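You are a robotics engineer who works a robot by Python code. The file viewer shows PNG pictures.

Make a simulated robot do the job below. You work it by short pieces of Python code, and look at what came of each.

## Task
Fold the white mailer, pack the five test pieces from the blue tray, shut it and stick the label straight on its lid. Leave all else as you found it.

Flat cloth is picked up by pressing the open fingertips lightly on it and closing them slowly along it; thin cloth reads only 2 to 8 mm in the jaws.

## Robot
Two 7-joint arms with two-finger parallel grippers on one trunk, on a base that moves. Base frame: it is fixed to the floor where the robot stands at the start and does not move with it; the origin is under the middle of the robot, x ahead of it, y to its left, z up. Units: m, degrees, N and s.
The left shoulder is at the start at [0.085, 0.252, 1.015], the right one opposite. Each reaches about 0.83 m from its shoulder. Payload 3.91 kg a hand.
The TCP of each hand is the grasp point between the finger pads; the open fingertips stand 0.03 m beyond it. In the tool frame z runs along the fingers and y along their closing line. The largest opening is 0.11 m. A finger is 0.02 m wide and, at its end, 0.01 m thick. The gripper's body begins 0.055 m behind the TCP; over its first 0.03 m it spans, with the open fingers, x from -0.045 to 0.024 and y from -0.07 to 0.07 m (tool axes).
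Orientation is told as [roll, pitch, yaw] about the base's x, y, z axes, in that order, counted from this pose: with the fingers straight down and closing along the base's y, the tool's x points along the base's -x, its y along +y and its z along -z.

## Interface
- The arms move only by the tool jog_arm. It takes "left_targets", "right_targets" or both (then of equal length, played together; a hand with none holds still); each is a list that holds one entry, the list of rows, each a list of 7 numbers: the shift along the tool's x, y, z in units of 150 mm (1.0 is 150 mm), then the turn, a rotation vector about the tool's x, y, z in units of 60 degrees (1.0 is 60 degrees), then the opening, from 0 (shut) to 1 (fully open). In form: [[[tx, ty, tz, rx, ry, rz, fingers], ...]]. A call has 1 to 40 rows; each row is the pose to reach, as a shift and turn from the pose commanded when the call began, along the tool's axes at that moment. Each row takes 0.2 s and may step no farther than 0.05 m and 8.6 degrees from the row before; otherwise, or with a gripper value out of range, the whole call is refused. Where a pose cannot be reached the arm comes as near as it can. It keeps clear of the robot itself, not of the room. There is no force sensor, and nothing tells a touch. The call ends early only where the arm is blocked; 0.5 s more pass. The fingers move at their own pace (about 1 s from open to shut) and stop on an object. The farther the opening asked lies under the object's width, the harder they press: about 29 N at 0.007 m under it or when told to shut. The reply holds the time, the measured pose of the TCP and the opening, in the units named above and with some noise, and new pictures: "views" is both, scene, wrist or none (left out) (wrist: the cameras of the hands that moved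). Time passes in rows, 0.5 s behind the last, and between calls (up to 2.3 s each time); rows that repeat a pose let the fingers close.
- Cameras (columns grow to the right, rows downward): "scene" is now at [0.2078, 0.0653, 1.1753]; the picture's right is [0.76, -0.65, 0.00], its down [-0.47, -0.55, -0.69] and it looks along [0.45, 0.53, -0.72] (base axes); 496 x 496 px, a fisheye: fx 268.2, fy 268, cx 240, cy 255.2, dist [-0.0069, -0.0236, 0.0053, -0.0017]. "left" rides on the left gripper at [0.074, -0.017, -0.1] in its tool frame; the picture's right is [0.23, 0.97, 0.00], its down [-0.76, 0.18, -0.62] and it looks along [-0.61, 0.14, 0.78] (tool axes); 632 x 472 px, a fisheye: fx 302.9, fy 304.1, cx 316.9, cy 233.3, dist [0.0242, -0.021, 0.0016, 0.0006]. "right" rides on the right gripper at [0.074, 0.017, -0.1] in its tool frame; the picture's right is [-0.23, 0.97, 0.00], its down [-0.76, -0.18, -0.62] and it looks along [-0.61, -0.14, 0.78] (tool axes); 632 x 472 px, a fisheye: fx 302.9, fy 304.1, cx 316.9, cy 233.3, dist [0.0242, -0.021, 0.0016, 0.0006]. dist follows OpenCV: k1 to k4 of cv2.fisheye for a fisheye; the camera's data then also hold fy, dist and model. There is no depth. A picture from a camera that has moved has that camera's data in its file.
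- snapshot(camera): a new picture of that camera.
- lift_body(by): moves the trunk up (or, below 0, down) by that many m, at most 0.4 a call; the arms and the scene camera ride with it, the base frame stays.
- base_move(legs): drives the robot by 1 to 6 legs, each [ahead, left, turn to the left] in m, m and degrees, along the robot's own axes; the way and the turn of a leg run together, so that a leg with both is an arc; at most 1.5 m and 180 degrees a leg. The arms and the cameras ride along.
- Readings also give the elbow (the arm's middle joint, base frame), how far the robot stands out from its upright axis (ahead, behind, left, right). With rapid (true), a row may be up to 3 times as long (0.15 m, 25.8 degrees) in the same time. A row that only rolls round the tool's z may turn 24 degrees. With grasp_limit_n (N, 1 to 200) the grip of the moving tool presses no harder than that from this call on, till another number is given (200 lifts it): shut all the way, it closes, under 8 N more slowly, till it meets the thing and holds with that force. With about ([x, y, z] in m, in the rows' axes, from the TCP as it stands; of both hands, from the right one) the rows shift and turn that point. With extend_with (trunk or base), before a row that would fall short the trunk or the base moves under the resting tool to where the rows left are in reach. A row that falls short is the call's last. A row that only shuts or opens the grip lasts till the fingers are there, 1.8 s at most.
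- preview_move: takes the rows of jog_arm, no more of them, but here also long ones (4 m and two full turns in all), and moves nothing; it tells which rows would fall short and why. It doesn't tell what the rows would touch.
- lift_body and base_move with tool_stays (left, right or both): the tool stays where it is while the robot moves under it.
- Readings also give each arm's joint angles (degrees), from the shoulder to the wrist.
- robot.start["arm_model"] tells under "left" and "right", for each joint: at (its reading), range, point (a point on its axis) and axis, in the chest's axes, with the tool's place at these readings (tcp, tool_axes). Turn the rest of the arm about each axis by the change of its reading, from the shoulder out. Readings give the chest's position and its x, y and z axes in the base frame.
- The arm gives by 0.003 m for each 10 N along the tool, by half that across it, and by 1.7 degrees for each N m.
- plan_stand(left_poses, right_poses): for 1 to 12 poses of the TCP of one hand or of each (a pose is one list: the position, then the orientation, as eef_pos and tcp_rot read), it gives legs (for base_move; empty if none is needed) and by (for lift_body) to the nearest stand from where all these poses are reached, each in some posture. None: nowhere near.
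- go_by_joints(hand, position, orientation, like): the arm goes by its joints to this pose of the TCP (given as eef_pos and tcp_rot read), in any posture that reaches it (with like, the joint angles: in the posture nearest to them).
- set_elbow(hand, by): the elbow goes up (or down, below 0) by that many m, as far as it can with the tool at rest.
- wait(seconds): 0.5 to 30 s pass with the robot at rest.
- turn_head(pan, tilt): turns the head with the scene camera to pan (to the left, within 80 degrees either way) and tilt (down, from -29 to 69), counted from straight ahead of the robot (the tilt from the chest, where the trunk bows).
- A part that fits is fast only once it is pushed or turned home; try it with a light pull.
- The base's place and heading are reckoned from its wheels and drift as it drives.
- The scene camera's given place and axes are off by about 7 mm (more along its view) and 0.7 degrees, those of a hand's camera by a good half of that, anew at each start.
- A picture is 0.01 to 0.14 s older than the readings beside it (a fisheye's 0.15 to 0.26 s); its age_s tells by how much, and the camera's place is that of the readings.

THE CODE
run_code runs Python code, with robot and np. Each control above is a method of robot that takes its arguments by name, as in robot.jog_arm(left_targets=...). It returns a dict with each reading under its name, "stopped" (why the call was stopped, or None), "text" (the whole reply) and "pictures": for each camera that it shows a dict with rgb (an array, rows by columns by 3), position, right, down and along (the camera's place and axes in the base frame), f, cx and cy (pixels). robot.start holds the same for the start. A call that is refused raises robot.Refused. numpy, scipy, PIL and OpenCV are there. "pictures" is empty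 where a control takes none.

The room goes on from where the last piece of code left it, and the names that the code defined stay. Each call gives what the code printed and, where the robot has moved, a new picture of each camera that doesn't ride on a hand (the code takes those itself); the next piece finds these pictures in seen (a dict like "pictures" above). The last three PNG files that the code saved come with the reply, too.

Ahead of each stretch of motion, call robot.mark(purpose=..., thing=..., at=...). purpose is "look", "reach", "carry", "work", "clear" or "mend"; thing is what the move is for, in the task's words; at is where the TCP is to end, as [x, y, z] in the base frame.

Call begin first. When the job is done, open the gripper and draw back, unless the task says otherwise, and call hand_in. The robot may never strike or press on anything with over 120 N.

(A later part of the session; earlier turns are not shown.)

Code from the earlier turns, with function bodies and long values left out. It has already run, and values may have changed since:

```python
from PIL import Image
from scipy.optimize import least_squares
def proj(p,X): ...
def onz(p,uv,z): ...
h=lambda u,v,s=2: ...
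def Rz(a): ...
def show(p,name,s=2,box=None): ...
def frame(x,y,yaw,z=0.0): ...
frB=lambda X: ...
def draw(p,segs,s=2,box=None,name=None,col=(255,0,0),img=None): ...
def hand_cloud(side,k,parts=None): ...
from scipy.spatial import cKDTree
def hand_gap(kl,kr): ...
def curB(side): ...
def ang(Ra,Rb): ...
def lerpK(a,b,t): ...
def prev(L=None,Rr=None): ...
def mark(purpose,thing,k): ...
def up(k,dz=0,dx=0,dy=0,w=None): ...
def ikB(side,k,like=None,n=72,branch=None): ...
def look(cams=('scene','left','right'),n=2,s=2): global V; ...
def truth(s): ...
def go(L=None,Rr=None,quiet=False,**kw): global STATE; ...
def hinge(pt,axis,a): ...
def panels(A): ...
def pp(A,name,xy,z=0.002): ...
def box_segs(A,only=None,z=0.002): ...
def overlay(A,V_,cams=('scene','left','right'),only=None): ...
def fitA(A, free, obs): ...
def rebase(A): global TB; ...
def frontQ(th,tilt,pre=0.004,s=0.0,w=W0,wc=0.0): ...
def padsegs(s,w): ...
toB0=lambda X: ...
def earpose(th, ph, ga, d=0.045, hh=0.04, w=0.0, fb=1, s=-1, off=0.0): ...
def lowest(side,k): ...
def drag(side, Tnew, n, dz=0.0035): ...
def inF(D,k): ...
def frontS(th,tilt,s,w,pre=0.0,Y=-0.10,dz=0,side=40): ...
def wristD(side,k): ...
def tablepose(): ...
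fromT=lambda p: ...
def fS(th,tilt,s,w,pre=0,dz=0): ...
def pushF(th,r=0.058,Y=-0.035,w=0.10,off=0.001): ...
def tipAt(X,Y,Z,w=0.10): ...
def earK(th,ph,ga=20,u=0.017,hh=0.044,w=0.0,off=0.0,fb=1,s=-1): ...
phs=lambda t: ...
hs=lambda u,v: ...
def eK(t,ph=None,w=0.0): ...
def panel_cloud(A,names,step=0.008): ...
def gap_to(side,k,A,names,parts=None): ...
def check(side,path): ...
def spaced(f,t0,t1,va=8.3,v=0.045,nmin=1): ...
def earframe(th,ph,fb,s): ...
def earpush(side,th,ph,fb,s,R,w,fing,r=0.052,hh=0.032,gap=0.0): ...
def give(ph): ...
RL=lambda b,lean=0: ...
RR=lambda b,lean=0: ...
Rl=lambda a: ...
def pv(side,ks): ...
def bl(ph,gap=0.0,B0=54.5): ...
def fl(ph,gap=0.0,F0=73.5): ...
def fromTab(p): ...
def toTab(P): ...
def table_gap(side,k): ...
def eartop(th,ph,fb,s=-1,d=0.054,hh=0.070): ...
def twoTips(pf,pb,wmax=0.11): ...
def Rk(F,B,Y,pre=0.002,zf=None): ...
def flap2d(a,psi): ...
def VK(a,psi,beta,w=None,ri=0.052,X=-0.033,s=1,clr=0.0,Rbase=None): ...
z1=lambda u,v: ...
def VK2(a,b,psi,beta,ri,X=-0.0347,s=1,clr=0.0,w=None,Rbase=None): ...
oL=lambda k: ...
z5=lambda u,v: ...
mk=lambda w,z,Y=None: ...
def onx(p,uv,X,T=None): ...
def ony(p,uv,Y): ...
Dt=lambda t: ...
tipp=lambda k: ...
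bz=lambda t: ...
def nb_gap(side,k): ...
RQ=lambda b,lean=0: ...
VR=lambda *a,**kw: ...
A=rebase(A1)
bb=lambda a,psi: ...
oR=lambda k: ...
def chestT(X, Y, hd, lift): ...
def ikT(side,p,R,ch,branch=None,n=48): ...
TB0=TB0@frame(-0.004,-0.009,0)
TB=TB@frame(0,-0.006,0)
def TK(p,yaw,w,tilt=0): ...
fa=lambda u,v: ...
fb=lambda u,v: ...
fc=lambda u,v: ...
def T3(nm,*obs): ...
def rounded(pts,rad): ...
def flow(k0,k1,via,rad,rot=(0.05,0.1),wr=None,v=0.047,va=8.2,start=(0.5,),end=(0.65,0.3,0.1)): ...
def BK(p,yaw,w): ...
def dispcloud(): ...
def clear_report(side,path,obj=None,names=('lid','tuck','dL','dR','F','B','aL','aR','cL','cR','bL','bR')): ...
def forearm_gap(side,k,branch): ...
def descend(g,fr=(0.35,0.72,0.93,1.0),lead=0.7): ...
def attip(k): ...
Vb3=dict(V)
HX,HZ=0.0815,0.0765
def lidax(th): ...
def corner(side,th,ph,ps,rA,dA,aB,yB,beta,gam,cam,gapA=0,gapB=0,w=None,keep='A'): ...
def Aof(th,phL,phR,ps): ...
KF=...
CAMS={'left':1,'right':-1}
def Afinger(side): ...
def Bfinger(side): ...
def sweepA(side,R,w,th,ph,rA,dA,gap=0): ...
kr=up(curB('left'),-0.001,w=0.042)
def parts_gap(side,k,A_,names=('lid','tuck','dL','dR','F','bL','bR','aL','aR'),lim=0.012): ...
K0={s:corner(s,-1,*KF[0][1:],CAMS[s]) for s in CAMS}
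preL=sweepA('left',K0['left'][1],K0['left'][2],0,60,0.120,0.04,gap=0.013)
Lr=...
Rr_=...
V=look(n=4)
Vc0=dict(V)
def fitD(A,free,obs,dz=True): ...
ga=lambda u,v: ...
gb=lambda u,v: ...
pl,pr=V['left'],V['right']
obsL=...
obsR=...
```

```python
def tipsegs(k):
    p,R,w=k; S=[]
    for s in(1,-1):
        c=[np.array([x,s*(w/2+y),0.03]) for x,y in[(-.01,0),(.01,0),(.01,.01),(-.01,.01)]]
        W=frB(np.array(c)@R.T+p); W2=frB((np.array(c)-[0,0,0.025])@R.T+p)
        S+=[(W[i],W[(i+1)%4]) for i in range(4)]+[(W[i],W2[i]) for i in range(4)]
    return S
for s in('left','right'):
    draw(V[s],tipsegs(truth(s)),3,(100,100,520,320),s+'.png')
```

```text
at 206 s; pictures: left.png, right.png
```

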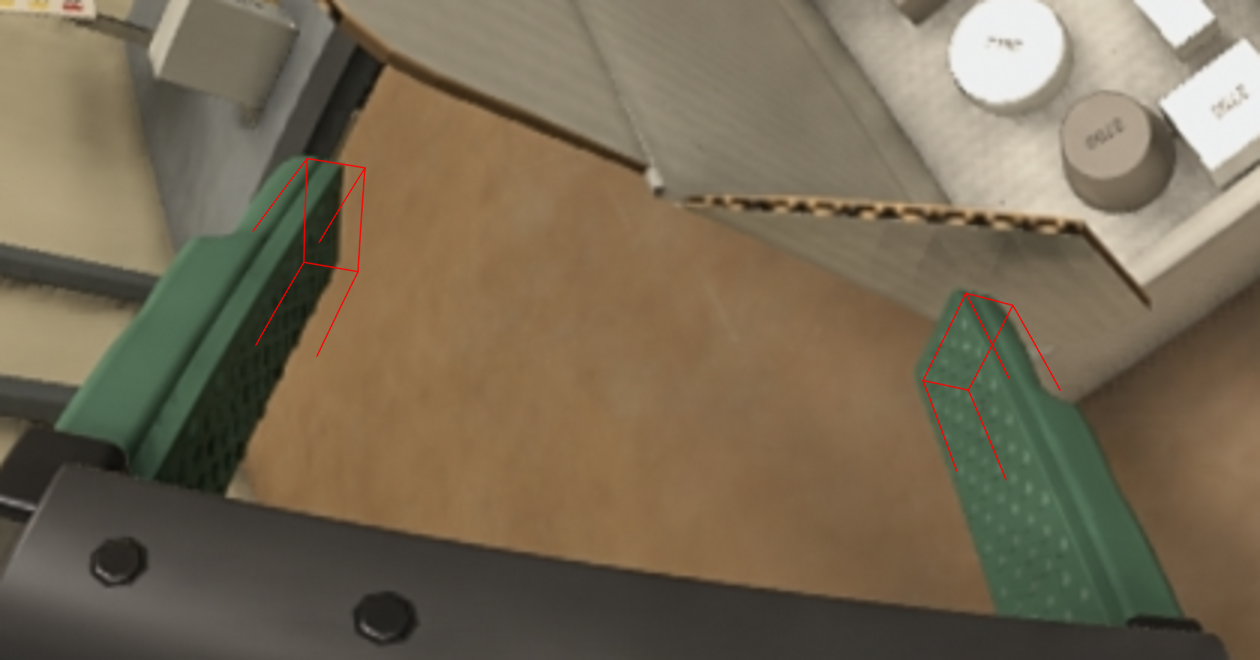

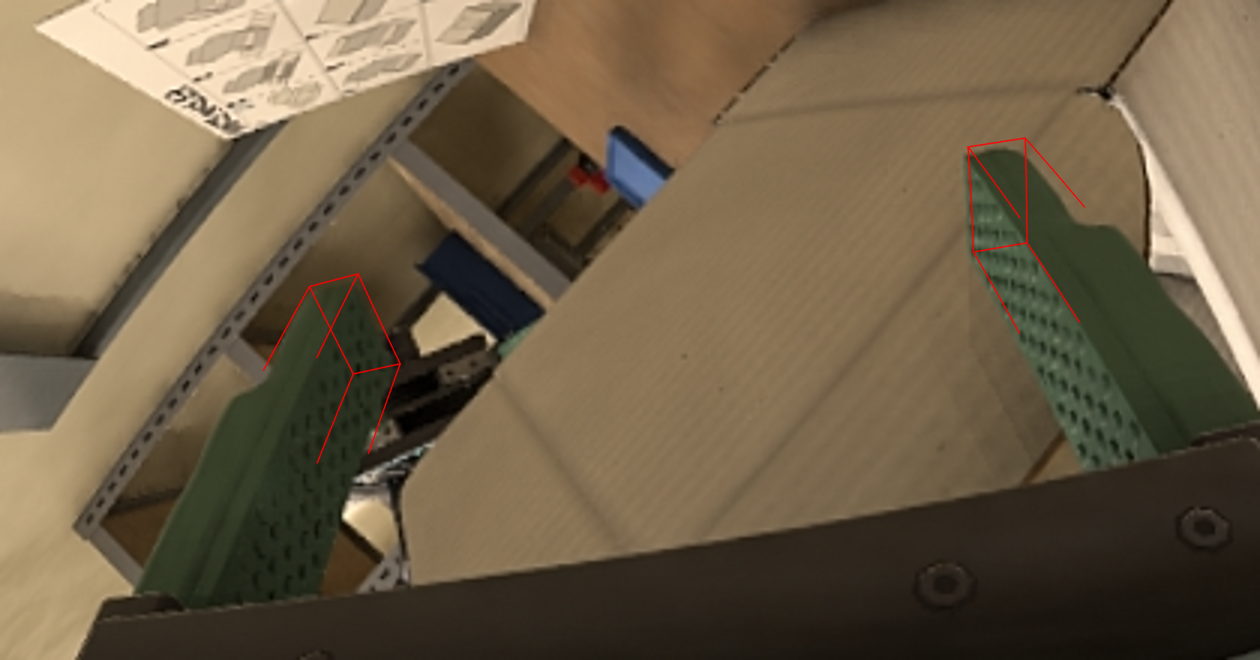

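```python
OFF={'left':np.array([-0.0033,0.0015,-0.0007]),'right':np.array([-0.0046,0.0057,-0.0006])}
def O(s,k,extra=0): return (k[0]+OFF[s]+[0,-extra*(1 if s=='left' else -1),0],k[1],k[2])
A['dL']=54
thS=5
KS={s:corner(s,thS,*KF[0][1:],CAMS[s]) for s in CAMS}
sch=[(0,0,0.072,0.042,54,0.012),(3,18,0.072,0.043,54,0.008),(6,38,0.076,0.043,54,0.002),(7,57,0.088,0.042,64,0),(6,74,0.104,0.040,77,0),(5,88,0.115,0.039,89,0),(5,96,0.12,0.038,96,0),(5,97,0.12,0.038,97,0)]
Ln=[];Rn=[]
for i,(th,phR,rR,dR_,phL,gL) in enumerate(sch):
    t=min(1,(i+1)/5)
    kr_=sweepA('right',lerpK(K0['right'],KS['right'],t)[1],KS['right'][2],th,phR,rR,dR_)
    kl_=sweepA('left',lerpK(K0['left'],KS['left'],t)[1],KS['left'][2],min(th,5)*t,phL,0.12,0.04-0.002*i/7,gap=gL)
    Ln.append(kl_); Rn.append(kr_)
    print(i,kl_[0].round(3),parts_gap('left',kl_,Aof(min(th,5)*t,phL,phR,0),lim=0.007),kr_[0].round(3),parts_gap('right',kr_,Aof(th,phL,phR,0),lim=0.007))
print(KS['left'][0],KS['right'][0])
Lp=[O('left',k,0.001*i/7) for i,k in enumerate(Ln)]; Rp=[O('right',k,0.0015*i/7) for i,k in enumerate(Rn)]
print(check('left',Lp),check('right',Rp)); prev(Lp,Rp)
```

```text
0 [0.084 0.164 0.252] [] [ 0.119 -0.165  0.204] ['f+tip/dR:2', 'f+/dR:2']
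1 [0.079 0.16  0.252] [] [ 0.099 -0.169  0.205] ['f+tip/dR:3', 'f+/dR:6']
2 [0.07  0.155 0.251] ['f+tip/dL:3'] [ 0.077 -0.164  0.207] ['f+tip/dR:3']
3 [0.061 0.148 0.251] ['f+tip/dL:3'] [ 0.06  -0.153  0.217] ['f+tip/dR:2']
4 [0.054 0.138 0.25 ] ['f-tip/tuck:5', 'f-/tuck:4', 'f+tip/dL:2'] [ 0.053 -0.141  0.233] ['f-tip/tuck:5', 'f-/tuck:5', 'f+tip/dR:3']
5 [0.052 0.128 0.25 ] ['f-tip/tuck:3', 'f-/tuck:3', 'f+tip/dL:2'] [ 0.052 -0.129  0.245] ['f-tip/tuck:3', 'f-/tuck:0', 'f+tip/dR:3']
6 [0.052 0.123 0.25 ] ['f-tip/tuck:4', 'f-/tuck:1', 'f+tip/dL:2'] [ 0.052 -0.123  0.25 ] ['f-tip/tuck:3', 'f-/tuck:2', 'f+tip/dR:2']
7 [0.052 0.122 0.25 ] ['f-tip/tuck:4', 'f-/tuck:2', 'f+tip/dL:2'] [ 0.052 -0.122  0.25 ] ['f-tip/tuck:3', 'f-/tuck:2', 'f+tip/dR:2']
[0.0522 0.1219 0.2499] [ 0.0522 -0.1219  0.2499]
[] []
rows 8 min hand gap 0.130 at 7
every row is in reach
at 206 s; pictures: scene
```

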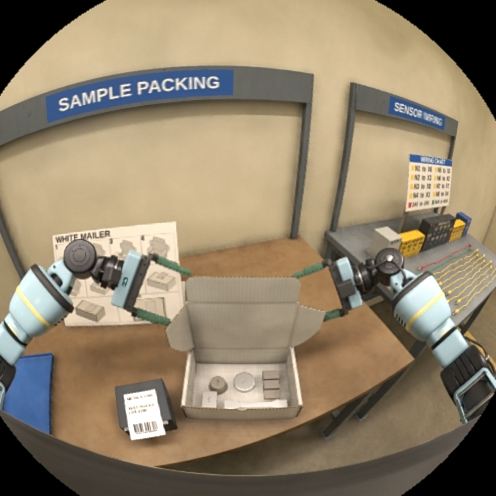

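```python
mark('work','dust flaps of the white mailer',Lp[-1])
r=go(Lp,Rp)
V=look(n=3); Vc1=dict(V)
def ovl(A_,only=('base','F','lid','tuck','dL','dR','bL','bR')):
    for c,o in(('scene',(-0.004,0.004,0)),('left',(-0.0028,0.0025,0.0022)),('right',(-0.0055,0.006,0.0016))):
        sg=[(a+TB[:3,:3]@np.array(o),b+TB[:3,:3]@np.array(o)) for a,b in box_segs(A_,list(only),z=0.001)]
        draw(V[c],sg,5 if c=='scene' else 2,(130,230,360,440) if c=='scene' else None,c+'.png')
ovl(Aof(5,97,97,0))
```

```text
t 208.0 q L [60.4, 43.0, -44.9, 102.4, 103.2, -59.2, 65.4] R [58.4, 42.4, -41.1, 101.6, -76.2, 62.6, 63.3]
left true [0.0484 0.1232 0.248 ] true-cmd mm [-0.5  0.8 -1.1] rot [0.33 0.01 0.27] w 0.105
right true [ 0.0458 -0.1143  0.2502] true-cmd mm [-1.9  0.4  0.9] rot [-0.07 -0.23 -0.19] w 0.1053
at 208 s; pictures: scene, scene.png, left.png, right.png
```

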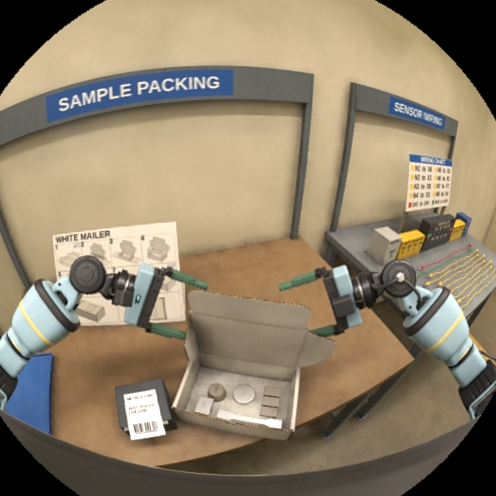

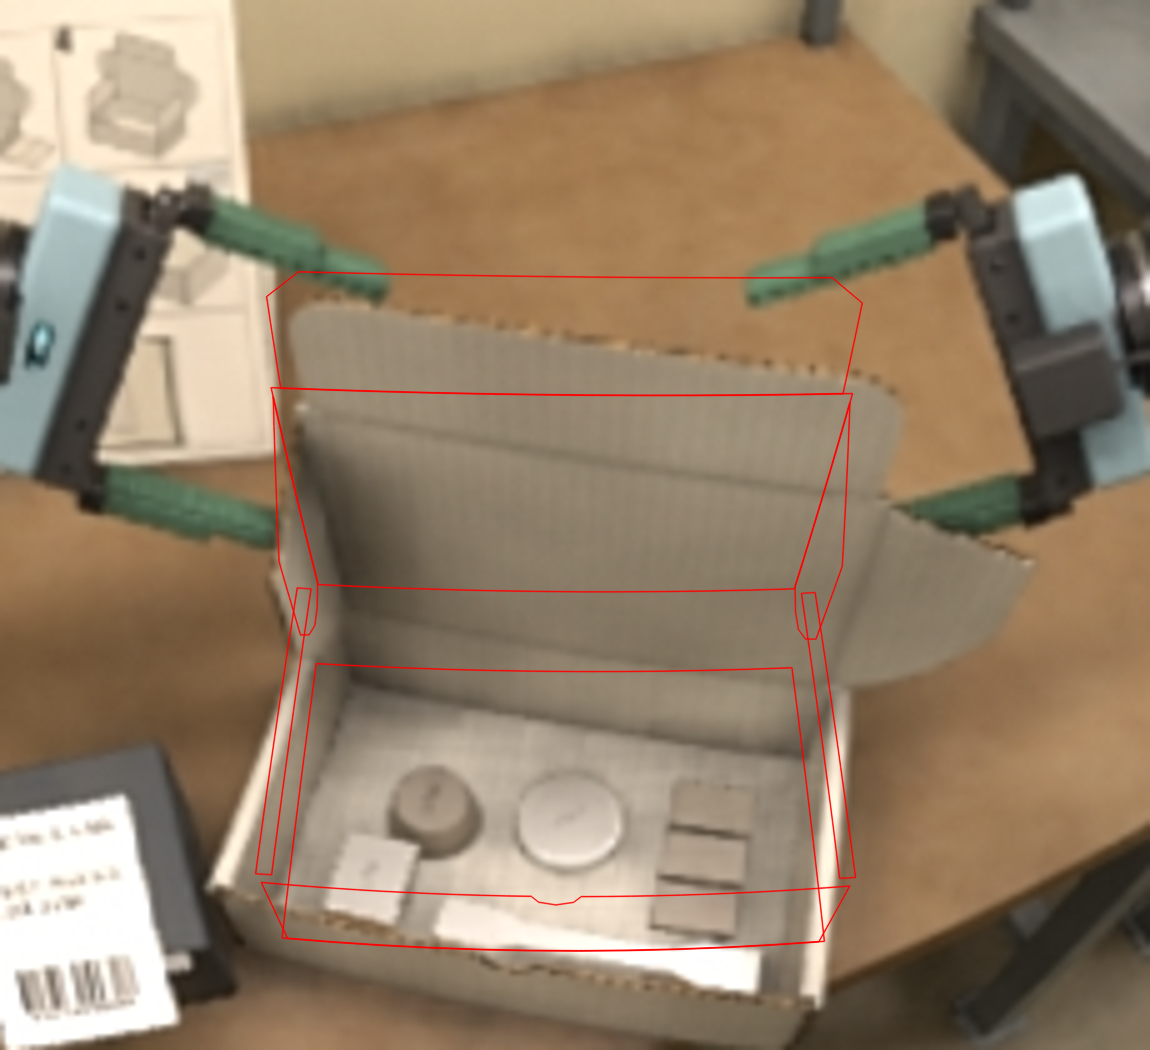

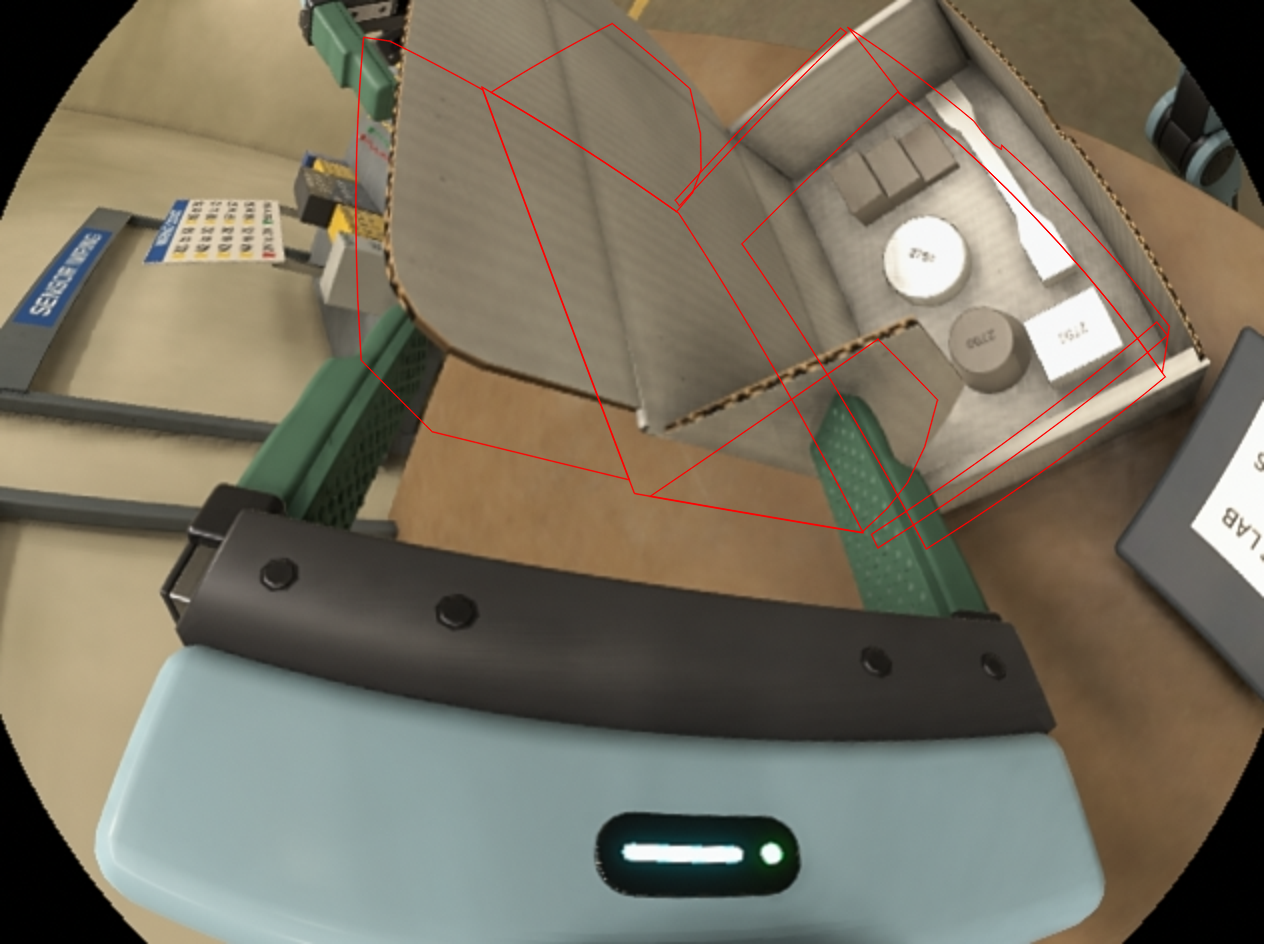

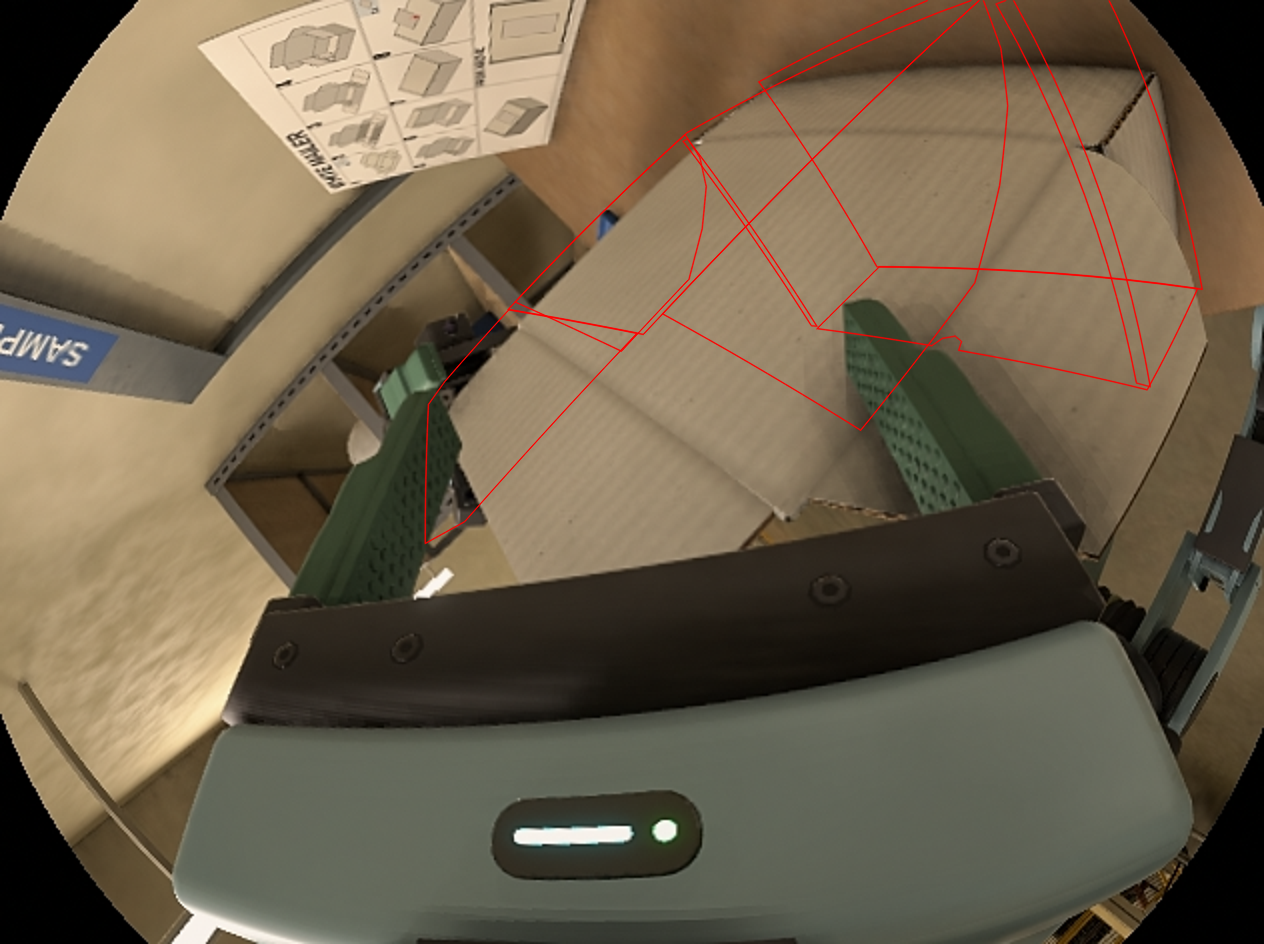

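```python
pl,pr,pS=V['left'],V['right'],V['scene']
A1=dict(A); A1.update(yaw=-10,lid=3,dL=85,dR=5)
def fitD(A,free,obs,x0=(0,0,0),pz=200):
    def f(x):
        B=dict(A); B.update(zip(free,x[3:])); Pn=panels(B); r=[]
        for p,n,xy,uv in obs:
            T=Pn[n][0]; W=T[:3,:3]@np.array([xy[0],xy[1],xy[2] if len(xy)>2 else 0.001])+T[:3,3]+x[:3]; r+=list(proj(p,frB(W))[0]-np.array(uv))
        return np.r_[r,(x[2]-0.002)*pz]
    s=least_squares(f,list(x0)+[A[k] for k in free],x_scale=[0.001]*3+[1]*len(free))
    print('offset mm',np.round(s.x[:3]*1000,1),{k:round(float(v),1) for k,v in zip(free,s.x[3:])},'res',np.round(s.fun[:-1],1)); return s.x
obsL=[(pl,'lid',(.315,.118),h(645,428)),(pl,'dL',(.287,.184),h(914,322)),(pl,'dL',(.2255,.184),h(963,380)),(pl,'base',(-.083,.129,.0775),h(1209,362)),(pl,'base',(.0805,-.1205,.002),h(795,181)),(pl,'base',(-.0805,-.1205,.002),h(968,59)),(pl,'F',(-.1567,.0105),h(1077,138)),(pl,'base',(.0805,-.120,.0775),h(733,132))]
xL=fitD(A1,['yaw','lid','dL'],obsL)
obsR=[(pr,'base',(.083,-.129,0.001),h(1155,74)),(pr,'lid',(.157,-.118,0),h(1076,147)),(pr,'lid',(.315,.118,0),h(519,324)),(pr,'lid',(.315,-.118,0),h(788,518)),(pr,'base',(.083,.129,0.0775),h(690,143)),(pr,'base',(.083,-.129,0.0775),h(1103,150)),(pr,'dR',(.287,-.184),h(1100,556)),(pr,'dR',(.2255,-.184),h(1206,343))]
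xR=fitD(A1,['yaw','lid','dR'],obsR)
```

```text
offset mm [-35.9   6.4   1.9] {'yaw': -12.0, 'lid': 5.5, 'dL': 95.5} res [-0.6 -0.6  0.  -1.4 -0.   1.7  0.7 -0.2  0.4  1.7  5.3  1.8 -3.  -1.8 -0.5  1.4]
offset mm [-38.1  13.3   1.4] {'yaw': -11.4, 'lid': 5.5, 'dR': -0.6} res [ 1.3  0.7  0.  -1.   0.9 -1.1  0.6 -1.5  1.8 -0.3  0.4  0.3 -3.2  2.4  1.4 -1.7]
at 208 s; pictures: none, as the robot has not moved
```

```python
a=np.array(Image.fromarray(Vc0['scene']['rgb']).crop((100,360,210,450)).resize((770,630),Image.BICUBIC)); b=np.array(Image.fromarray(Vc1['scene']['rgb']).crop((100,360,210,450)).resize((770,630),Image.BICUBIC))
Image.fromarray(np.hstack([a,b])).save('a.png')
zl=TB0[2,3]+0.0705
print('label far-right before',toB0(onz(Vc0['left'],h(1176,423),zl)),'after',toB0(onz(Vc1['left'],h(1192,526),zl)))
TB1=TB@frame(-0.037,0.0098,-11.7)
rel=np.linalg.inv(TB0)@TB1
for c in[(-.083,.129),(-.083,-.129),(0.083,0.129)]: print((rel@[c[0],c[1],0,1])[:2])
print('dispenser right bottom edge',toB0(onz(Vb3['left'],[h(972,172),h(950,400)],TB0[2,3])))
show(V['left'],'b.png',5,(480,120,632,320))
```

```text
label far-right before [[-0.028   0.3405  0.0705]] after [[-0.0264  0.3389  0.0705]]
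[-0.0823  0.3136]
[-0.2179  0.0941]
[0.0589 0.2264]
dispenser right bottom edge [[-0.1033  0.3209  0.    ]
 [-0.0306  0.3244  0.    ]]
at 208 s; pictures: a.png, b.png
```

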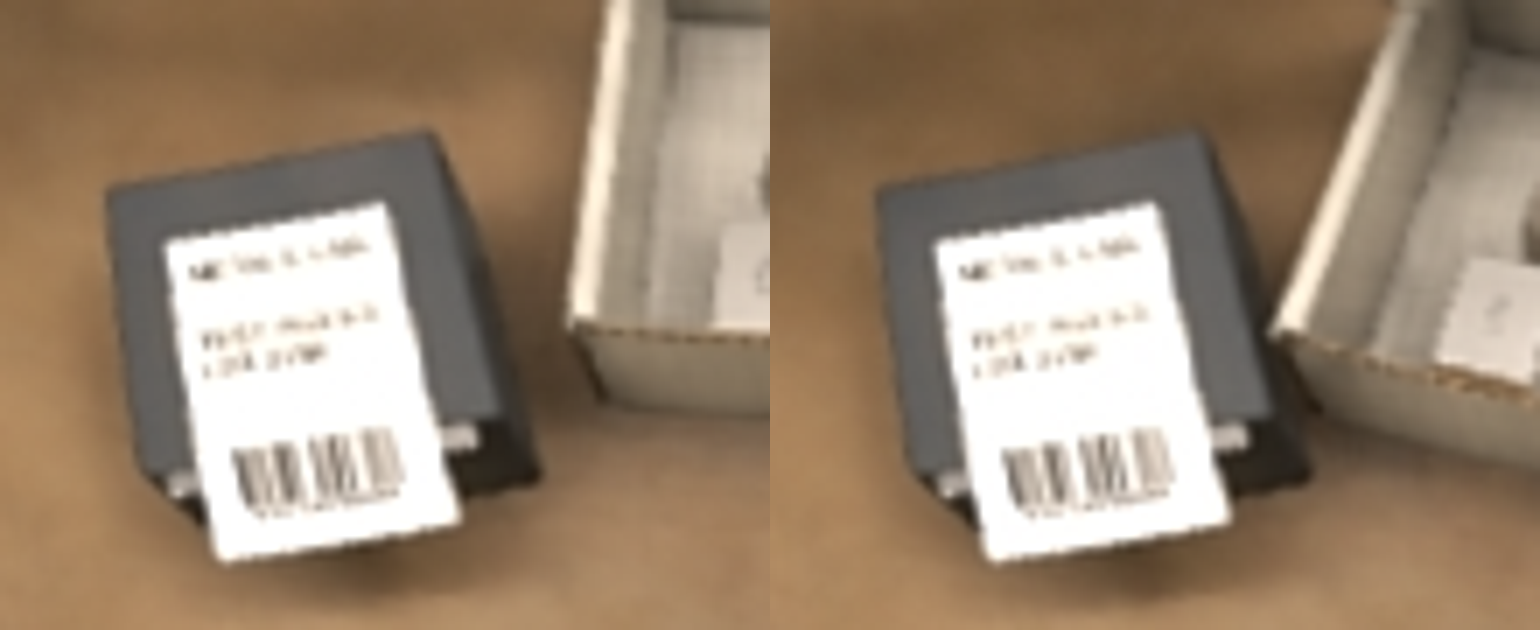

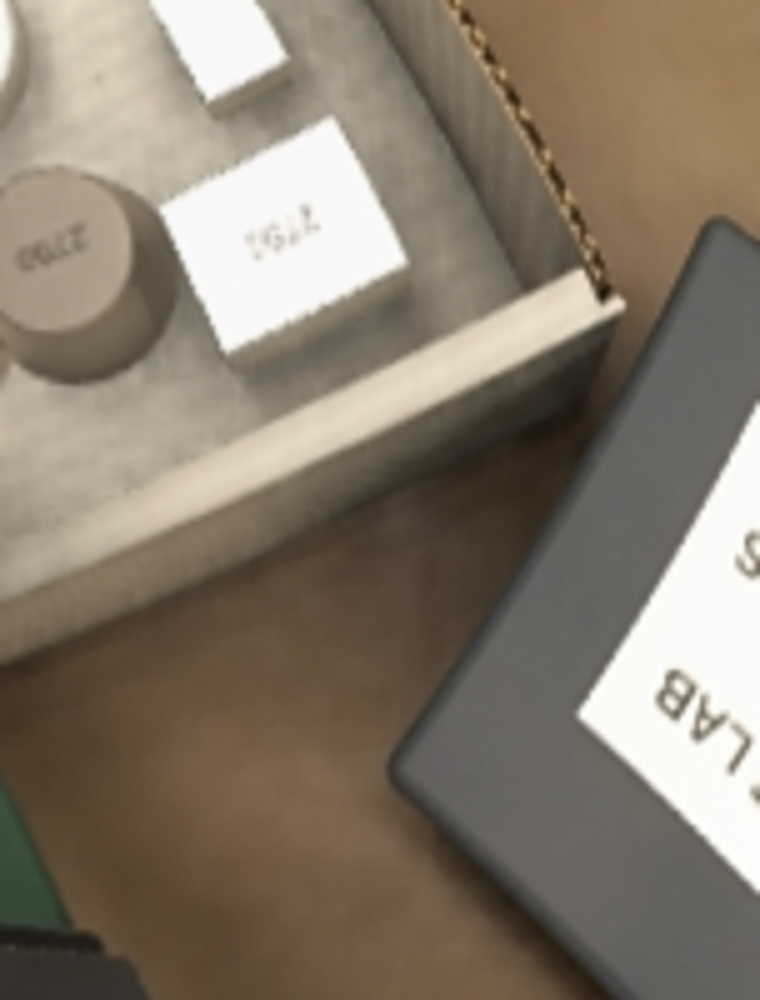

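```python
def flapK(th,ph,w,s=0.042,r=0.125,pitch=58,back=0.0):
    out=np.array([0,-1,0.]); er,ed=lidax(th); H=np.array([HX,0,HZ]); cf,sf=np.cos(np.radians(ph)),np.sin(np.radians(ph))
    t=out*cf+ed*sf; n=out*sf-ed*cf; u=-t*np.cos(np.radians(pitch))-er*np.sin(np.radians(pitch)); y=-n
    return (H+er*r+out*0.118+t*s-u*back,np.stack([np.cross(y,u),y,u],1),w)
def mv(k,x,y,yaw,z=0): return (Rz(yaw)@k[0]+[x,y,z],Rz(yaw)@k[1],k[2])
DR=(-0.0372,0.0130,-11.4)
A1=Aof(5.5,95,0,0); A1.update(x=DR[0],y=DR[1],yaw=DR[2])
kP=mv(flapK(5.5,0,0.03),*DR); kPre=mv(flapK(5.5,0,0.034,back=0.058),*DR)
kc=curB('right'); print(kc[0],kPre[0],kP[0],ang(kc[1],kP[1]))
R1=flow(kc,kP,[kc[0]+[0.0,-0.05,0.018],kPre[0]+[0.0,-0.008,0.012]],[0.02,0.02],rot=(0.0,0.065),wr=(0.0,0.075),end=(0.5,0.15),start=(0.8,))
print(len(R1),check('right',R1))
for k in R1: print(k[0].round(3),round(k[2],3),parts_gap('right',k,A1,lim=0.014))
print(pv('right',R1))
for ph in(0,30,60,90,108): 
    k=flapK(5,ph,0.002); print(ph,round(wristD('right',k),3),ikB('right',k,branch=1),parts_gap('right',k,Aof(5,95,ph,0),names=('lid','tuck','bR','F'),lim=0.025))
```

```text
[ 0.0476 -0.1147  0.2493] [-0.0114 -0.1868  0.2499] [-0.0007 -0.1576  0.2009] 73.84149644098429
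12 []
[ 0.048 -0.124  0.253] 0.098 ['f+tip/lid:4', 'f+tip/dR:4', 'f+/dR:4']
[ 0.048 -0.136  0.257] 0.089 ['f+tip/lid:9', 'f+tip/dR:6', 'f+/dR:3']
[ 0.048 -0.147  0.261] 0.08 ['f+tip/dR:8', 'f+/dR:12']
[ 0.045 -0.159  0.264] 0.071 ['f+tip/dR:10']
[ 0.038 -0.169  0.266] 0.061 []
[ 0.027 -0.175  0.265] 0.052 []
[ 0.016 -0.181  0.264] 0.043 []
[ 0.005 -0.186  0.263] 0.034 []
[-0.005 -0.19   0.259] 0.03 []
[-0.005 -0.173  0.227] 0.03 []
[-0.002 -0.161  0.207] 0.03 []
[-0.001 -0.158  0.201] 0.03 []
every row is in reach
0 0.477 (44, array([102.,  47., -99.,  95., -71.,  54., 128.]), array([-0.17, -0.46,  0.42])) ['f+tip/lid:18', 'f-tip/lid:18']
30 0.407 (16, array([  43.,   20.,  -16.,  112., -132.,   99.,  154.]), array([-0.24, -0.34,  0.17])) ['f+tip/lid:18', 'f-tip/lid:18']
60 0.36 (21, array([ 118.,   44., -122.,  123., -132.,   47., -113.]), array([-0.16, -0.45,  0.48])) ['f+tip/lid:18', 'f-tip/lid:18']
90 0.36 (21, array([ 119.,   31., -122.,  123., -133.,   68.,  -74.]), array([-0.12, -0.39,  0.49])) ['f+tip/lid:18', 'f-tip/lid:18']
108 0.383 (26, array([ 115.,   25., -116.,  118., -127.,   81.,  -60.]), array([-0.1 , -0.36,  0.47])) ['f+tip/lid:14', 'f+/lid:24', 'f-tip/lid:18', 'body/tuck:11']
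at 208 s; pictures: scene
```

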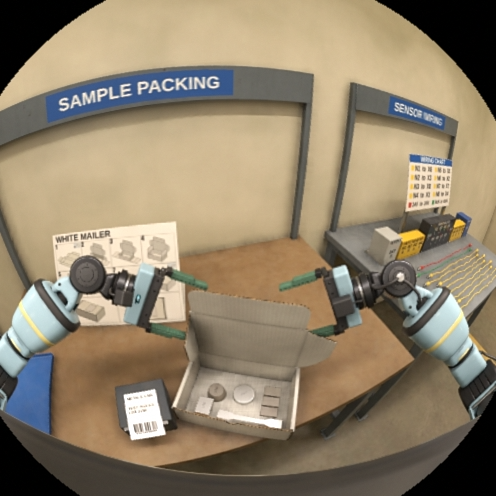

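```python
def flapK(th,ph,w,s=0.042,r=0.125,pitch=58,back=0.0):
    out=np.array([0,-1,0.]); er,ed=lidax(th); H=np.array([HX,0,HZ]); cf,sf=np.cos(np.radians(ph)),np.sin(np.radians(ph))
    t=out*cf+ed*sf; n=out*sf-ed*cf; u=-t*np.cos(np.radians(pitch))-er*np.sin(np.radians(pitch)); y=n
    return (H+er*r+out*0.118+t*s-u*back,np.stack([np.cross(y,u),y,u],1),w)
for pitch in(20,35,50,62):
    print('pitch',pitch,'to pinch',round(ang(kc[1],mv(flapK(5.5,0,0.03,pitch=pitch),*DR)[1])),'back',round(ang(KS['right'][1],flapK(5,108,0,pitch=pitch)[1])))
    for ph in(0,30,60,90,108): 
        k=flapK(5,ph,0.002,pitch=pitch,s=0.046); print(' ',ph,round(wristD('right',k),3),ikB('right',k,branch=1),parts_gap('right',k,Aof(5,95,ph,0),names=('lid','tuck','bR','F'),lim=0.02))
```

```text
pitch 20 to pinch 115 back 107
  0 0.518 (61, array([ 80.,  51., -82.,  83., -30.,  54., -96.]), array([-0.2 , -0.48,  0.34])) ['f+tip/lid:14', 'f-tip/lid:15']
  30 0.414 (33, array([  83.,   62.,  -95.,  111.,  -11.,    7., -105.]), array([-0.25, -0.52,  0.36])) ['f+tip/lid:15', 'f-tip/lid:15']
  60 0.339 (17, array([  12.,   -5.,    1.,  127., -147.,   60.,  -35.]), array([-0.4 , -0.21,  0.1 ])) ['f+tip/lid:15', 'f-tip/lid:15']
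  90 0.338 (16, array([ 20.,  15., -36., 127., 148.,  64.,  43.]), array([-0.36, -0.31,  0.11])) ['f+tip/lid:15', 'f-tip/lid:15']
  108 0.376 (25, array([ 33.,  14., -52., 119., 134.,  89.,  62.]), array([-0.29, -0.29,  0.13])) ['f+tip/lid:15', 'f-tip/lid:12']
pitch 35 to pinch 114 back 96
  0 0.498 (55, array([ 89.,  52., -88.,  89., -47.,  50., -79.]), array([-0.19, -0.48,  0.37])) ['f+tip/lid:16', 'f-tip/lid:16']
  30 0.401 (30, array([ 104.,   59., -114.,  114.,  -95.,   11.,  -10.]), array([-0.22, -0.51,  0.42])) ['f+tip/lid:16', 'f-tip/lid:16']
  60 0.332 (8, array([  26.,   27.,  -22.,  129., -156.,   66.,    8.]), array([-0.33, -0.38,  0.14])) ['f+tip/lid:16', 'f-tip/lid:16']
  90 0.331 (7, array([ 14., -13., -18., 129., 157.,  72.,   5.]), array([-0.39, -0.15,  0.11])) ['f+tip/lid:16', 'f-tip/lid:16']
  108 0.366 (21, array([ 28.,   1., -38., 122., 143.,  91.,  44.]), array([-0.31, -0.23,  0.11])) ['f+tip/lid:16', 'f-tip/lid:13']
pitch 50 to pinch 114 back 85
  0 0.482 (50, array([ 97.,  50., -94.,  94., -64.,  52., -61.]), array([-0.18, -0.47,  0.4 ])) ['f+tip/lid:19', 'f-tip/lid:19']
  30 0.4 (30, array([ 107.,   55., -110.,  114., -101.,   31.,   -0.]), array([-0.2 , -0.5 ,  0.43])) ['f+tip/lid:19', 'f-tip/lid:19']
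  60 0.344 (18, array([ 106.,   51., -111.,  126., -145.,   50.,   68.]), array([-0.18, -0.48,  0.43])) ['f+tip/lid:20', 'f-tip/lid:20']
  90 0.343 (18, array([ 120.,   28., -127.,  126., -145.,   71.,  117.]), array([-0.12, -0.38,  0.5 ])) ['f+tip/lid:20', 'f-tip/lid:20']
  108 0.371 (24, array([ 115.,   21., -120.,  120., -135.,   85.,  128.]), array([-0.1 , -0.34,  0.48])) ['f+tip/lid:20', 'f-tip/lid:16']
pitch 62 to pinch 116 back 77
  0 0.475 (48, array([103.,  47., -98.,  96., -75.,  57., -49.]), array([-0.17, -0.46,  0.42])) []
  30 0.409 (32, array([ 113.,   50., -113.,  112.,  -97.,   42.,    3.]), array([-0.18, -0.48,  0.45])) []
  60 0.365 (22, array([ 119.,   43., -121.,  122., -125.,   49.,   63.]), array([-0.16, -0.45,  0.48])) []
  90 0.364 (22, array([ 120.,   31., -122.,  122., -127.,   66.,  103.]), array([-0.12, -0.39,  0.5 ])) []
  108 0.386 (27, array([ 116.,   25., -116.,  117., -123.,   78.,  118.]), array([-0.11, -0.36,  0.48])) ['f-tip/lid:19']
at 208 s; pictures: none, as the robot has not moved
```

```python
FP=dict(pitch=62,s=0.045,r=0.124)
kP=mv(flapK(5.5,0,0.03,**FP),*DR); kPre=mv(flapK(5.5,0,0.034,back=0.058,**FP),*DR)
def best_approach():
    res=[]
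    for dy in(-0.05,-0.07,-0.085):
      for dz in(0.012,0.025):
        for dx in(0.0,0.008):
            via=[kc[0]+[dx,dy,dz],kPre[0]+[0.0,-0.006,0.008]]
            P=flow(kc,kP,via,[0.025,0.018],rot=(0.0,0.06),wr=(0.0,0.085),end=(0.5,0.15),start=(0.9,))
            t=cKDTree(panel_cloud(A1,['lid','tuck','dR'],step=0.004)); g=[int(1000*t.query(hand_cloud('right',k))[0].min()) for k in P]
            res.append((min(g[2:]),dy,dz,dx,g,P))
    return res
res=best_approach()
for r_ in res: print(r_[:5])
```

```text
(14, -0.05, 0.012, 0.0, [12, 21, 30, 26, 21, 16, 14, 20, 22, 22, 21, 21, 22, 21, 14, 14, 14])
(14, -0.05, 0.012, 0.008, [13, 24, 34, 31, 27, 21, 19, 22, 24, 22, 21, 21, 22, 21, 14, 14, 14])
(14, -0.05, 0.025, 0.0, [12, 21, 30, 27, 22, 17, 15, 20, 22, 27, 26, 25, 24, 21, 14, 14, 14])
(14, -0.05, 0.025, 0.008, [13, 24, 34, 32, 28, 23, 20, 23, 24, 28, 26, 24, 24, 21, 14, 14, 14])
(14, -0.07, 0.012, 0.0, [12, 22, 30, 27, 23, 20, 23, 31, 30, 26, 24, 22, 22, 20, 14, 14, 14])
(14, -0.07, 0.012, 0.008, [13, 24, 33, 31, 28, 26, 29, 35, 31, 27, 24, 22, 22, 21, 14, 14, 14])
(14, -0.07, 0.025, 0.0, [12, 22, 31, 28, 24, 21, 25, 32, 35, 34, 29, 26, 25, 21, 14, 14, 14])
(14, -0.07, 0.025, 0.008, [13, 24, 34, 32, 29, 27, 30, 36, 37, 34, 29, 26, 24, 21, 14, 14, 14])
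(14, -0.085, 0.012, 0.0, [12, 22, 31, 28, 24, 23, 30, 37, 34, 30, 26, 24, 23, 21, 14, 14, 14])
(14, -0.085, 0.012, 0.008, [13, 24, 34, 31, 28, 29, 35, 41, 36, 31, 26, 24, 23, 21, 14, 14, 14])
(14, -0.085, 0.025, 0.0, [13, 22, 31, 28, 24, 24, 31, 41, 43, 38, 32, 28, 25, 21, 14, 14, 14])
(14, -0.085, 0.025, 0.008, [14, 24, 34, 32, 29, 30, 37, 46, 45, 38, 32, 28, 25, 21, 14, 14, 14])
at 208 s; pictures: none, as the robot has not moved
```

```python
kH=mv(flapK(5.5,0,0.034,back=0.052,**FP),*DR)
R1=flow(kc,kH,[kc[0]+[0.008,-0.055,0.016]],[0.03],rot=(0.0,0.0),wr=(0.0,0.02),end=(0.6,0.1),start=(0.9,))
t=cKDTree(panel_cloud(A1,['lid','tuck','dR'],step=0.004)); print(len(R1),[int(1000*t.query(hand_cloud('right',k))[0].min()) for k in R1],check('right',R1))
tx=pv('right',R1); print(tx); assert 'every row' in tx
mark('mend','right dust flap of the white mailer',kH)
r=go(None,R1)
V=look(n=3)
def ovl2(A_,offs,only=('base','F','lid','tuck','dL','dR','bL','bR')):
    for c in('scene','left','right'):
        o=np.array(offs[c]); sg=[(a+TB[:3,:3]@o,b+TB[:3,:3]@o) for a,b in box_segs(A_,list(only),z=0.001)]
        draw(V[c],sg,5 if c=='scene' else 2,(130,240,360,460) if c=='scene' else None,c+'.png')
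ovl2(A1,{'scene':(0,-0.003,0),'left':(0.0013,-0.0066,0.002),'right':(-0.001,0,0.0014)})
```

```text
16 [13, 23, 33, 31, 27, 22, 18, 20, 21, 19, 15, 13, 14, 16, 18, 18] []
every row is in reach
t 211.7 q L [60.4, 43.0, -44.8, 102.4, 103.1, -59.1, 65.4] R [66.1, 53.1, -46.4, 120.9, -98.3, 82.3, -23.2]
left true [0.0489 0.1239 0.2476] true-cmd mm [-0.1  1.5 -1.5] rot [ 0.37 -0.15  0.38] w 0.105
right true [-0.0117 -0.1832  0.2445] true-cmd mm [-1.4  0.4 -1.2] rot [ 0.05 -0.31  0.06] w 0.0343
at 212 s; pictures: scene, scene.png, left.png, right.png
```

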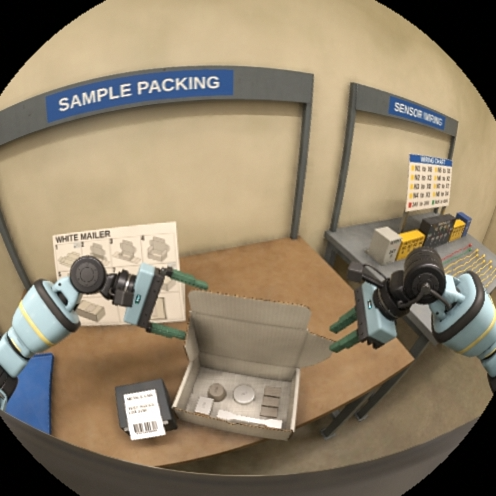

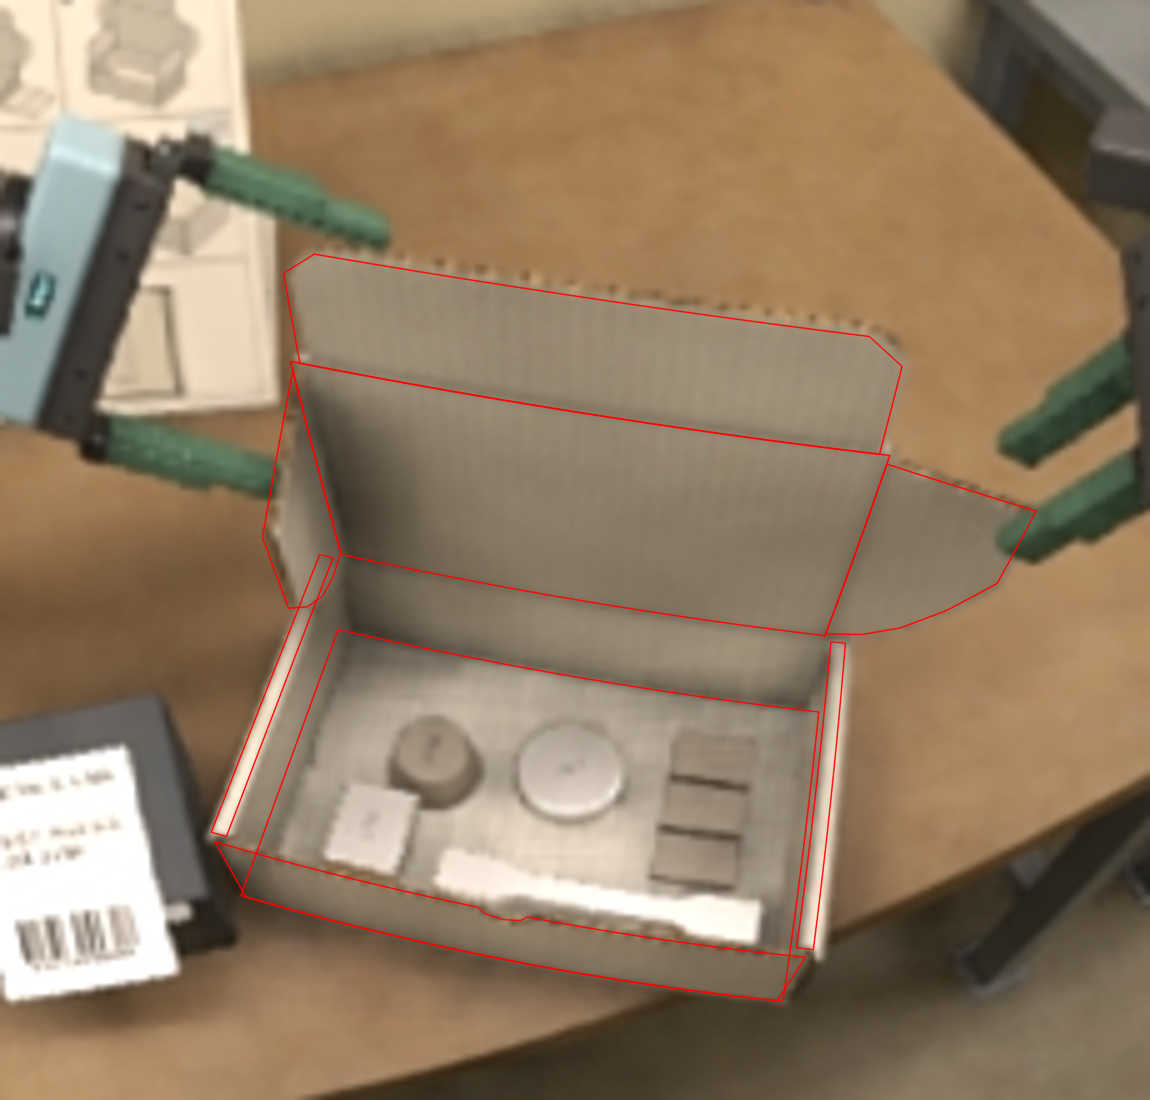

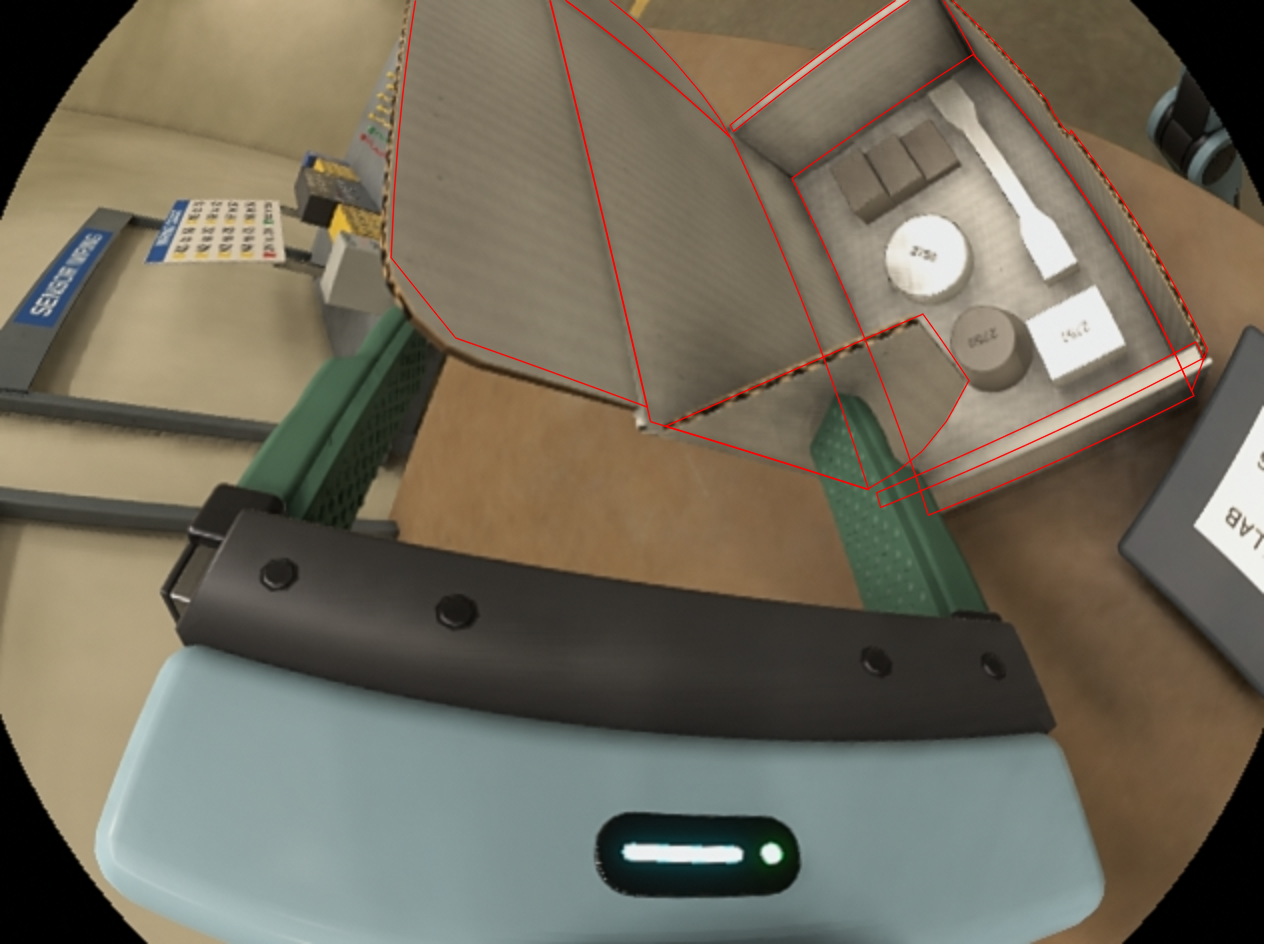

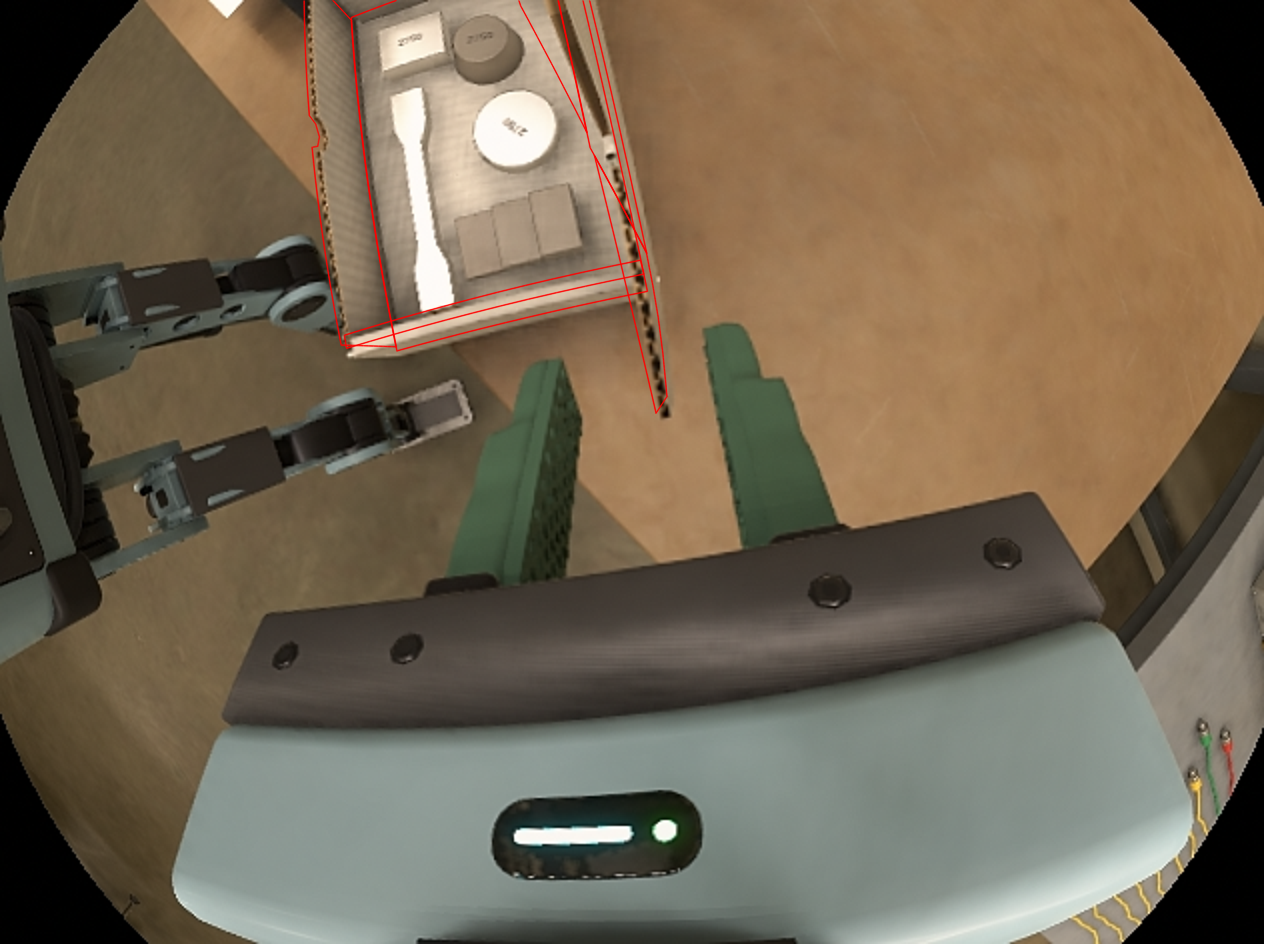

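```python
DR=(-0.0352,0.0110,-11.4)
kP=mv(flapK(5.3,0,0.02,**FP),*DR)
k0=curB('right'); Rp=[up(lerpK(k0,kP,0.55),w=0.028),up(lerpK(k0,kP,0.92),w=0.02),up(kP,w=0.014),up(kP,w=0)]
print(check('right',Rp))
mark('mend','right dust flap of the white mailer',kP)
r=go(None,Rp)
V=look(('right',))
DT=(-0.0025,0.0065,0)
def m2(t):
    s=min(1,t/0.7); s=s*s*(3-2*s)*0.5+s*0.5
    # turn about the box's left end, as it came
    D=np.array(DR)+(np.array(DT)-np.array(DR))*s
    return mv(flapK(5.3,108*t,0,**FP),*D)
ts=spaced(m2,0,1,va=8.2,v=0.02); R2=[m2(t) for t in ts]
print(len(R2),check('right',R2),pv('right',R2)); print(np.round(ts,2)); print(min(hand_gap(curB('left'),k) for k in R2))
```

```text
[]
t 213.2 q L [60.4, 43.0, -44.9, 102.5, 103.1, -59.1, 65.4] R [63.2, 48.6, -50.3, 117.1, -104.7, 79.0, -24.1]
left true [0.0487 0.1236 0.2474] true-cmd mm [-0.2  1.3 -1.8] rot [ 0.36 -0.12  0.38] w 0.1051
right true [-0.0001 -0.162   0.1994] true-cmd mm [-1.4  0.7 -0.6] rot [-0.09  0.07  0.1 ] w 0.0021
12 [] every row is in reach
[0.08 0.17 0.26 0.35 0.44 0.53 0.62 0.7  0.78 0.85 0.93 1.  ]
0.10581834096807037
at 213 s; pictures: scene, right.png
```

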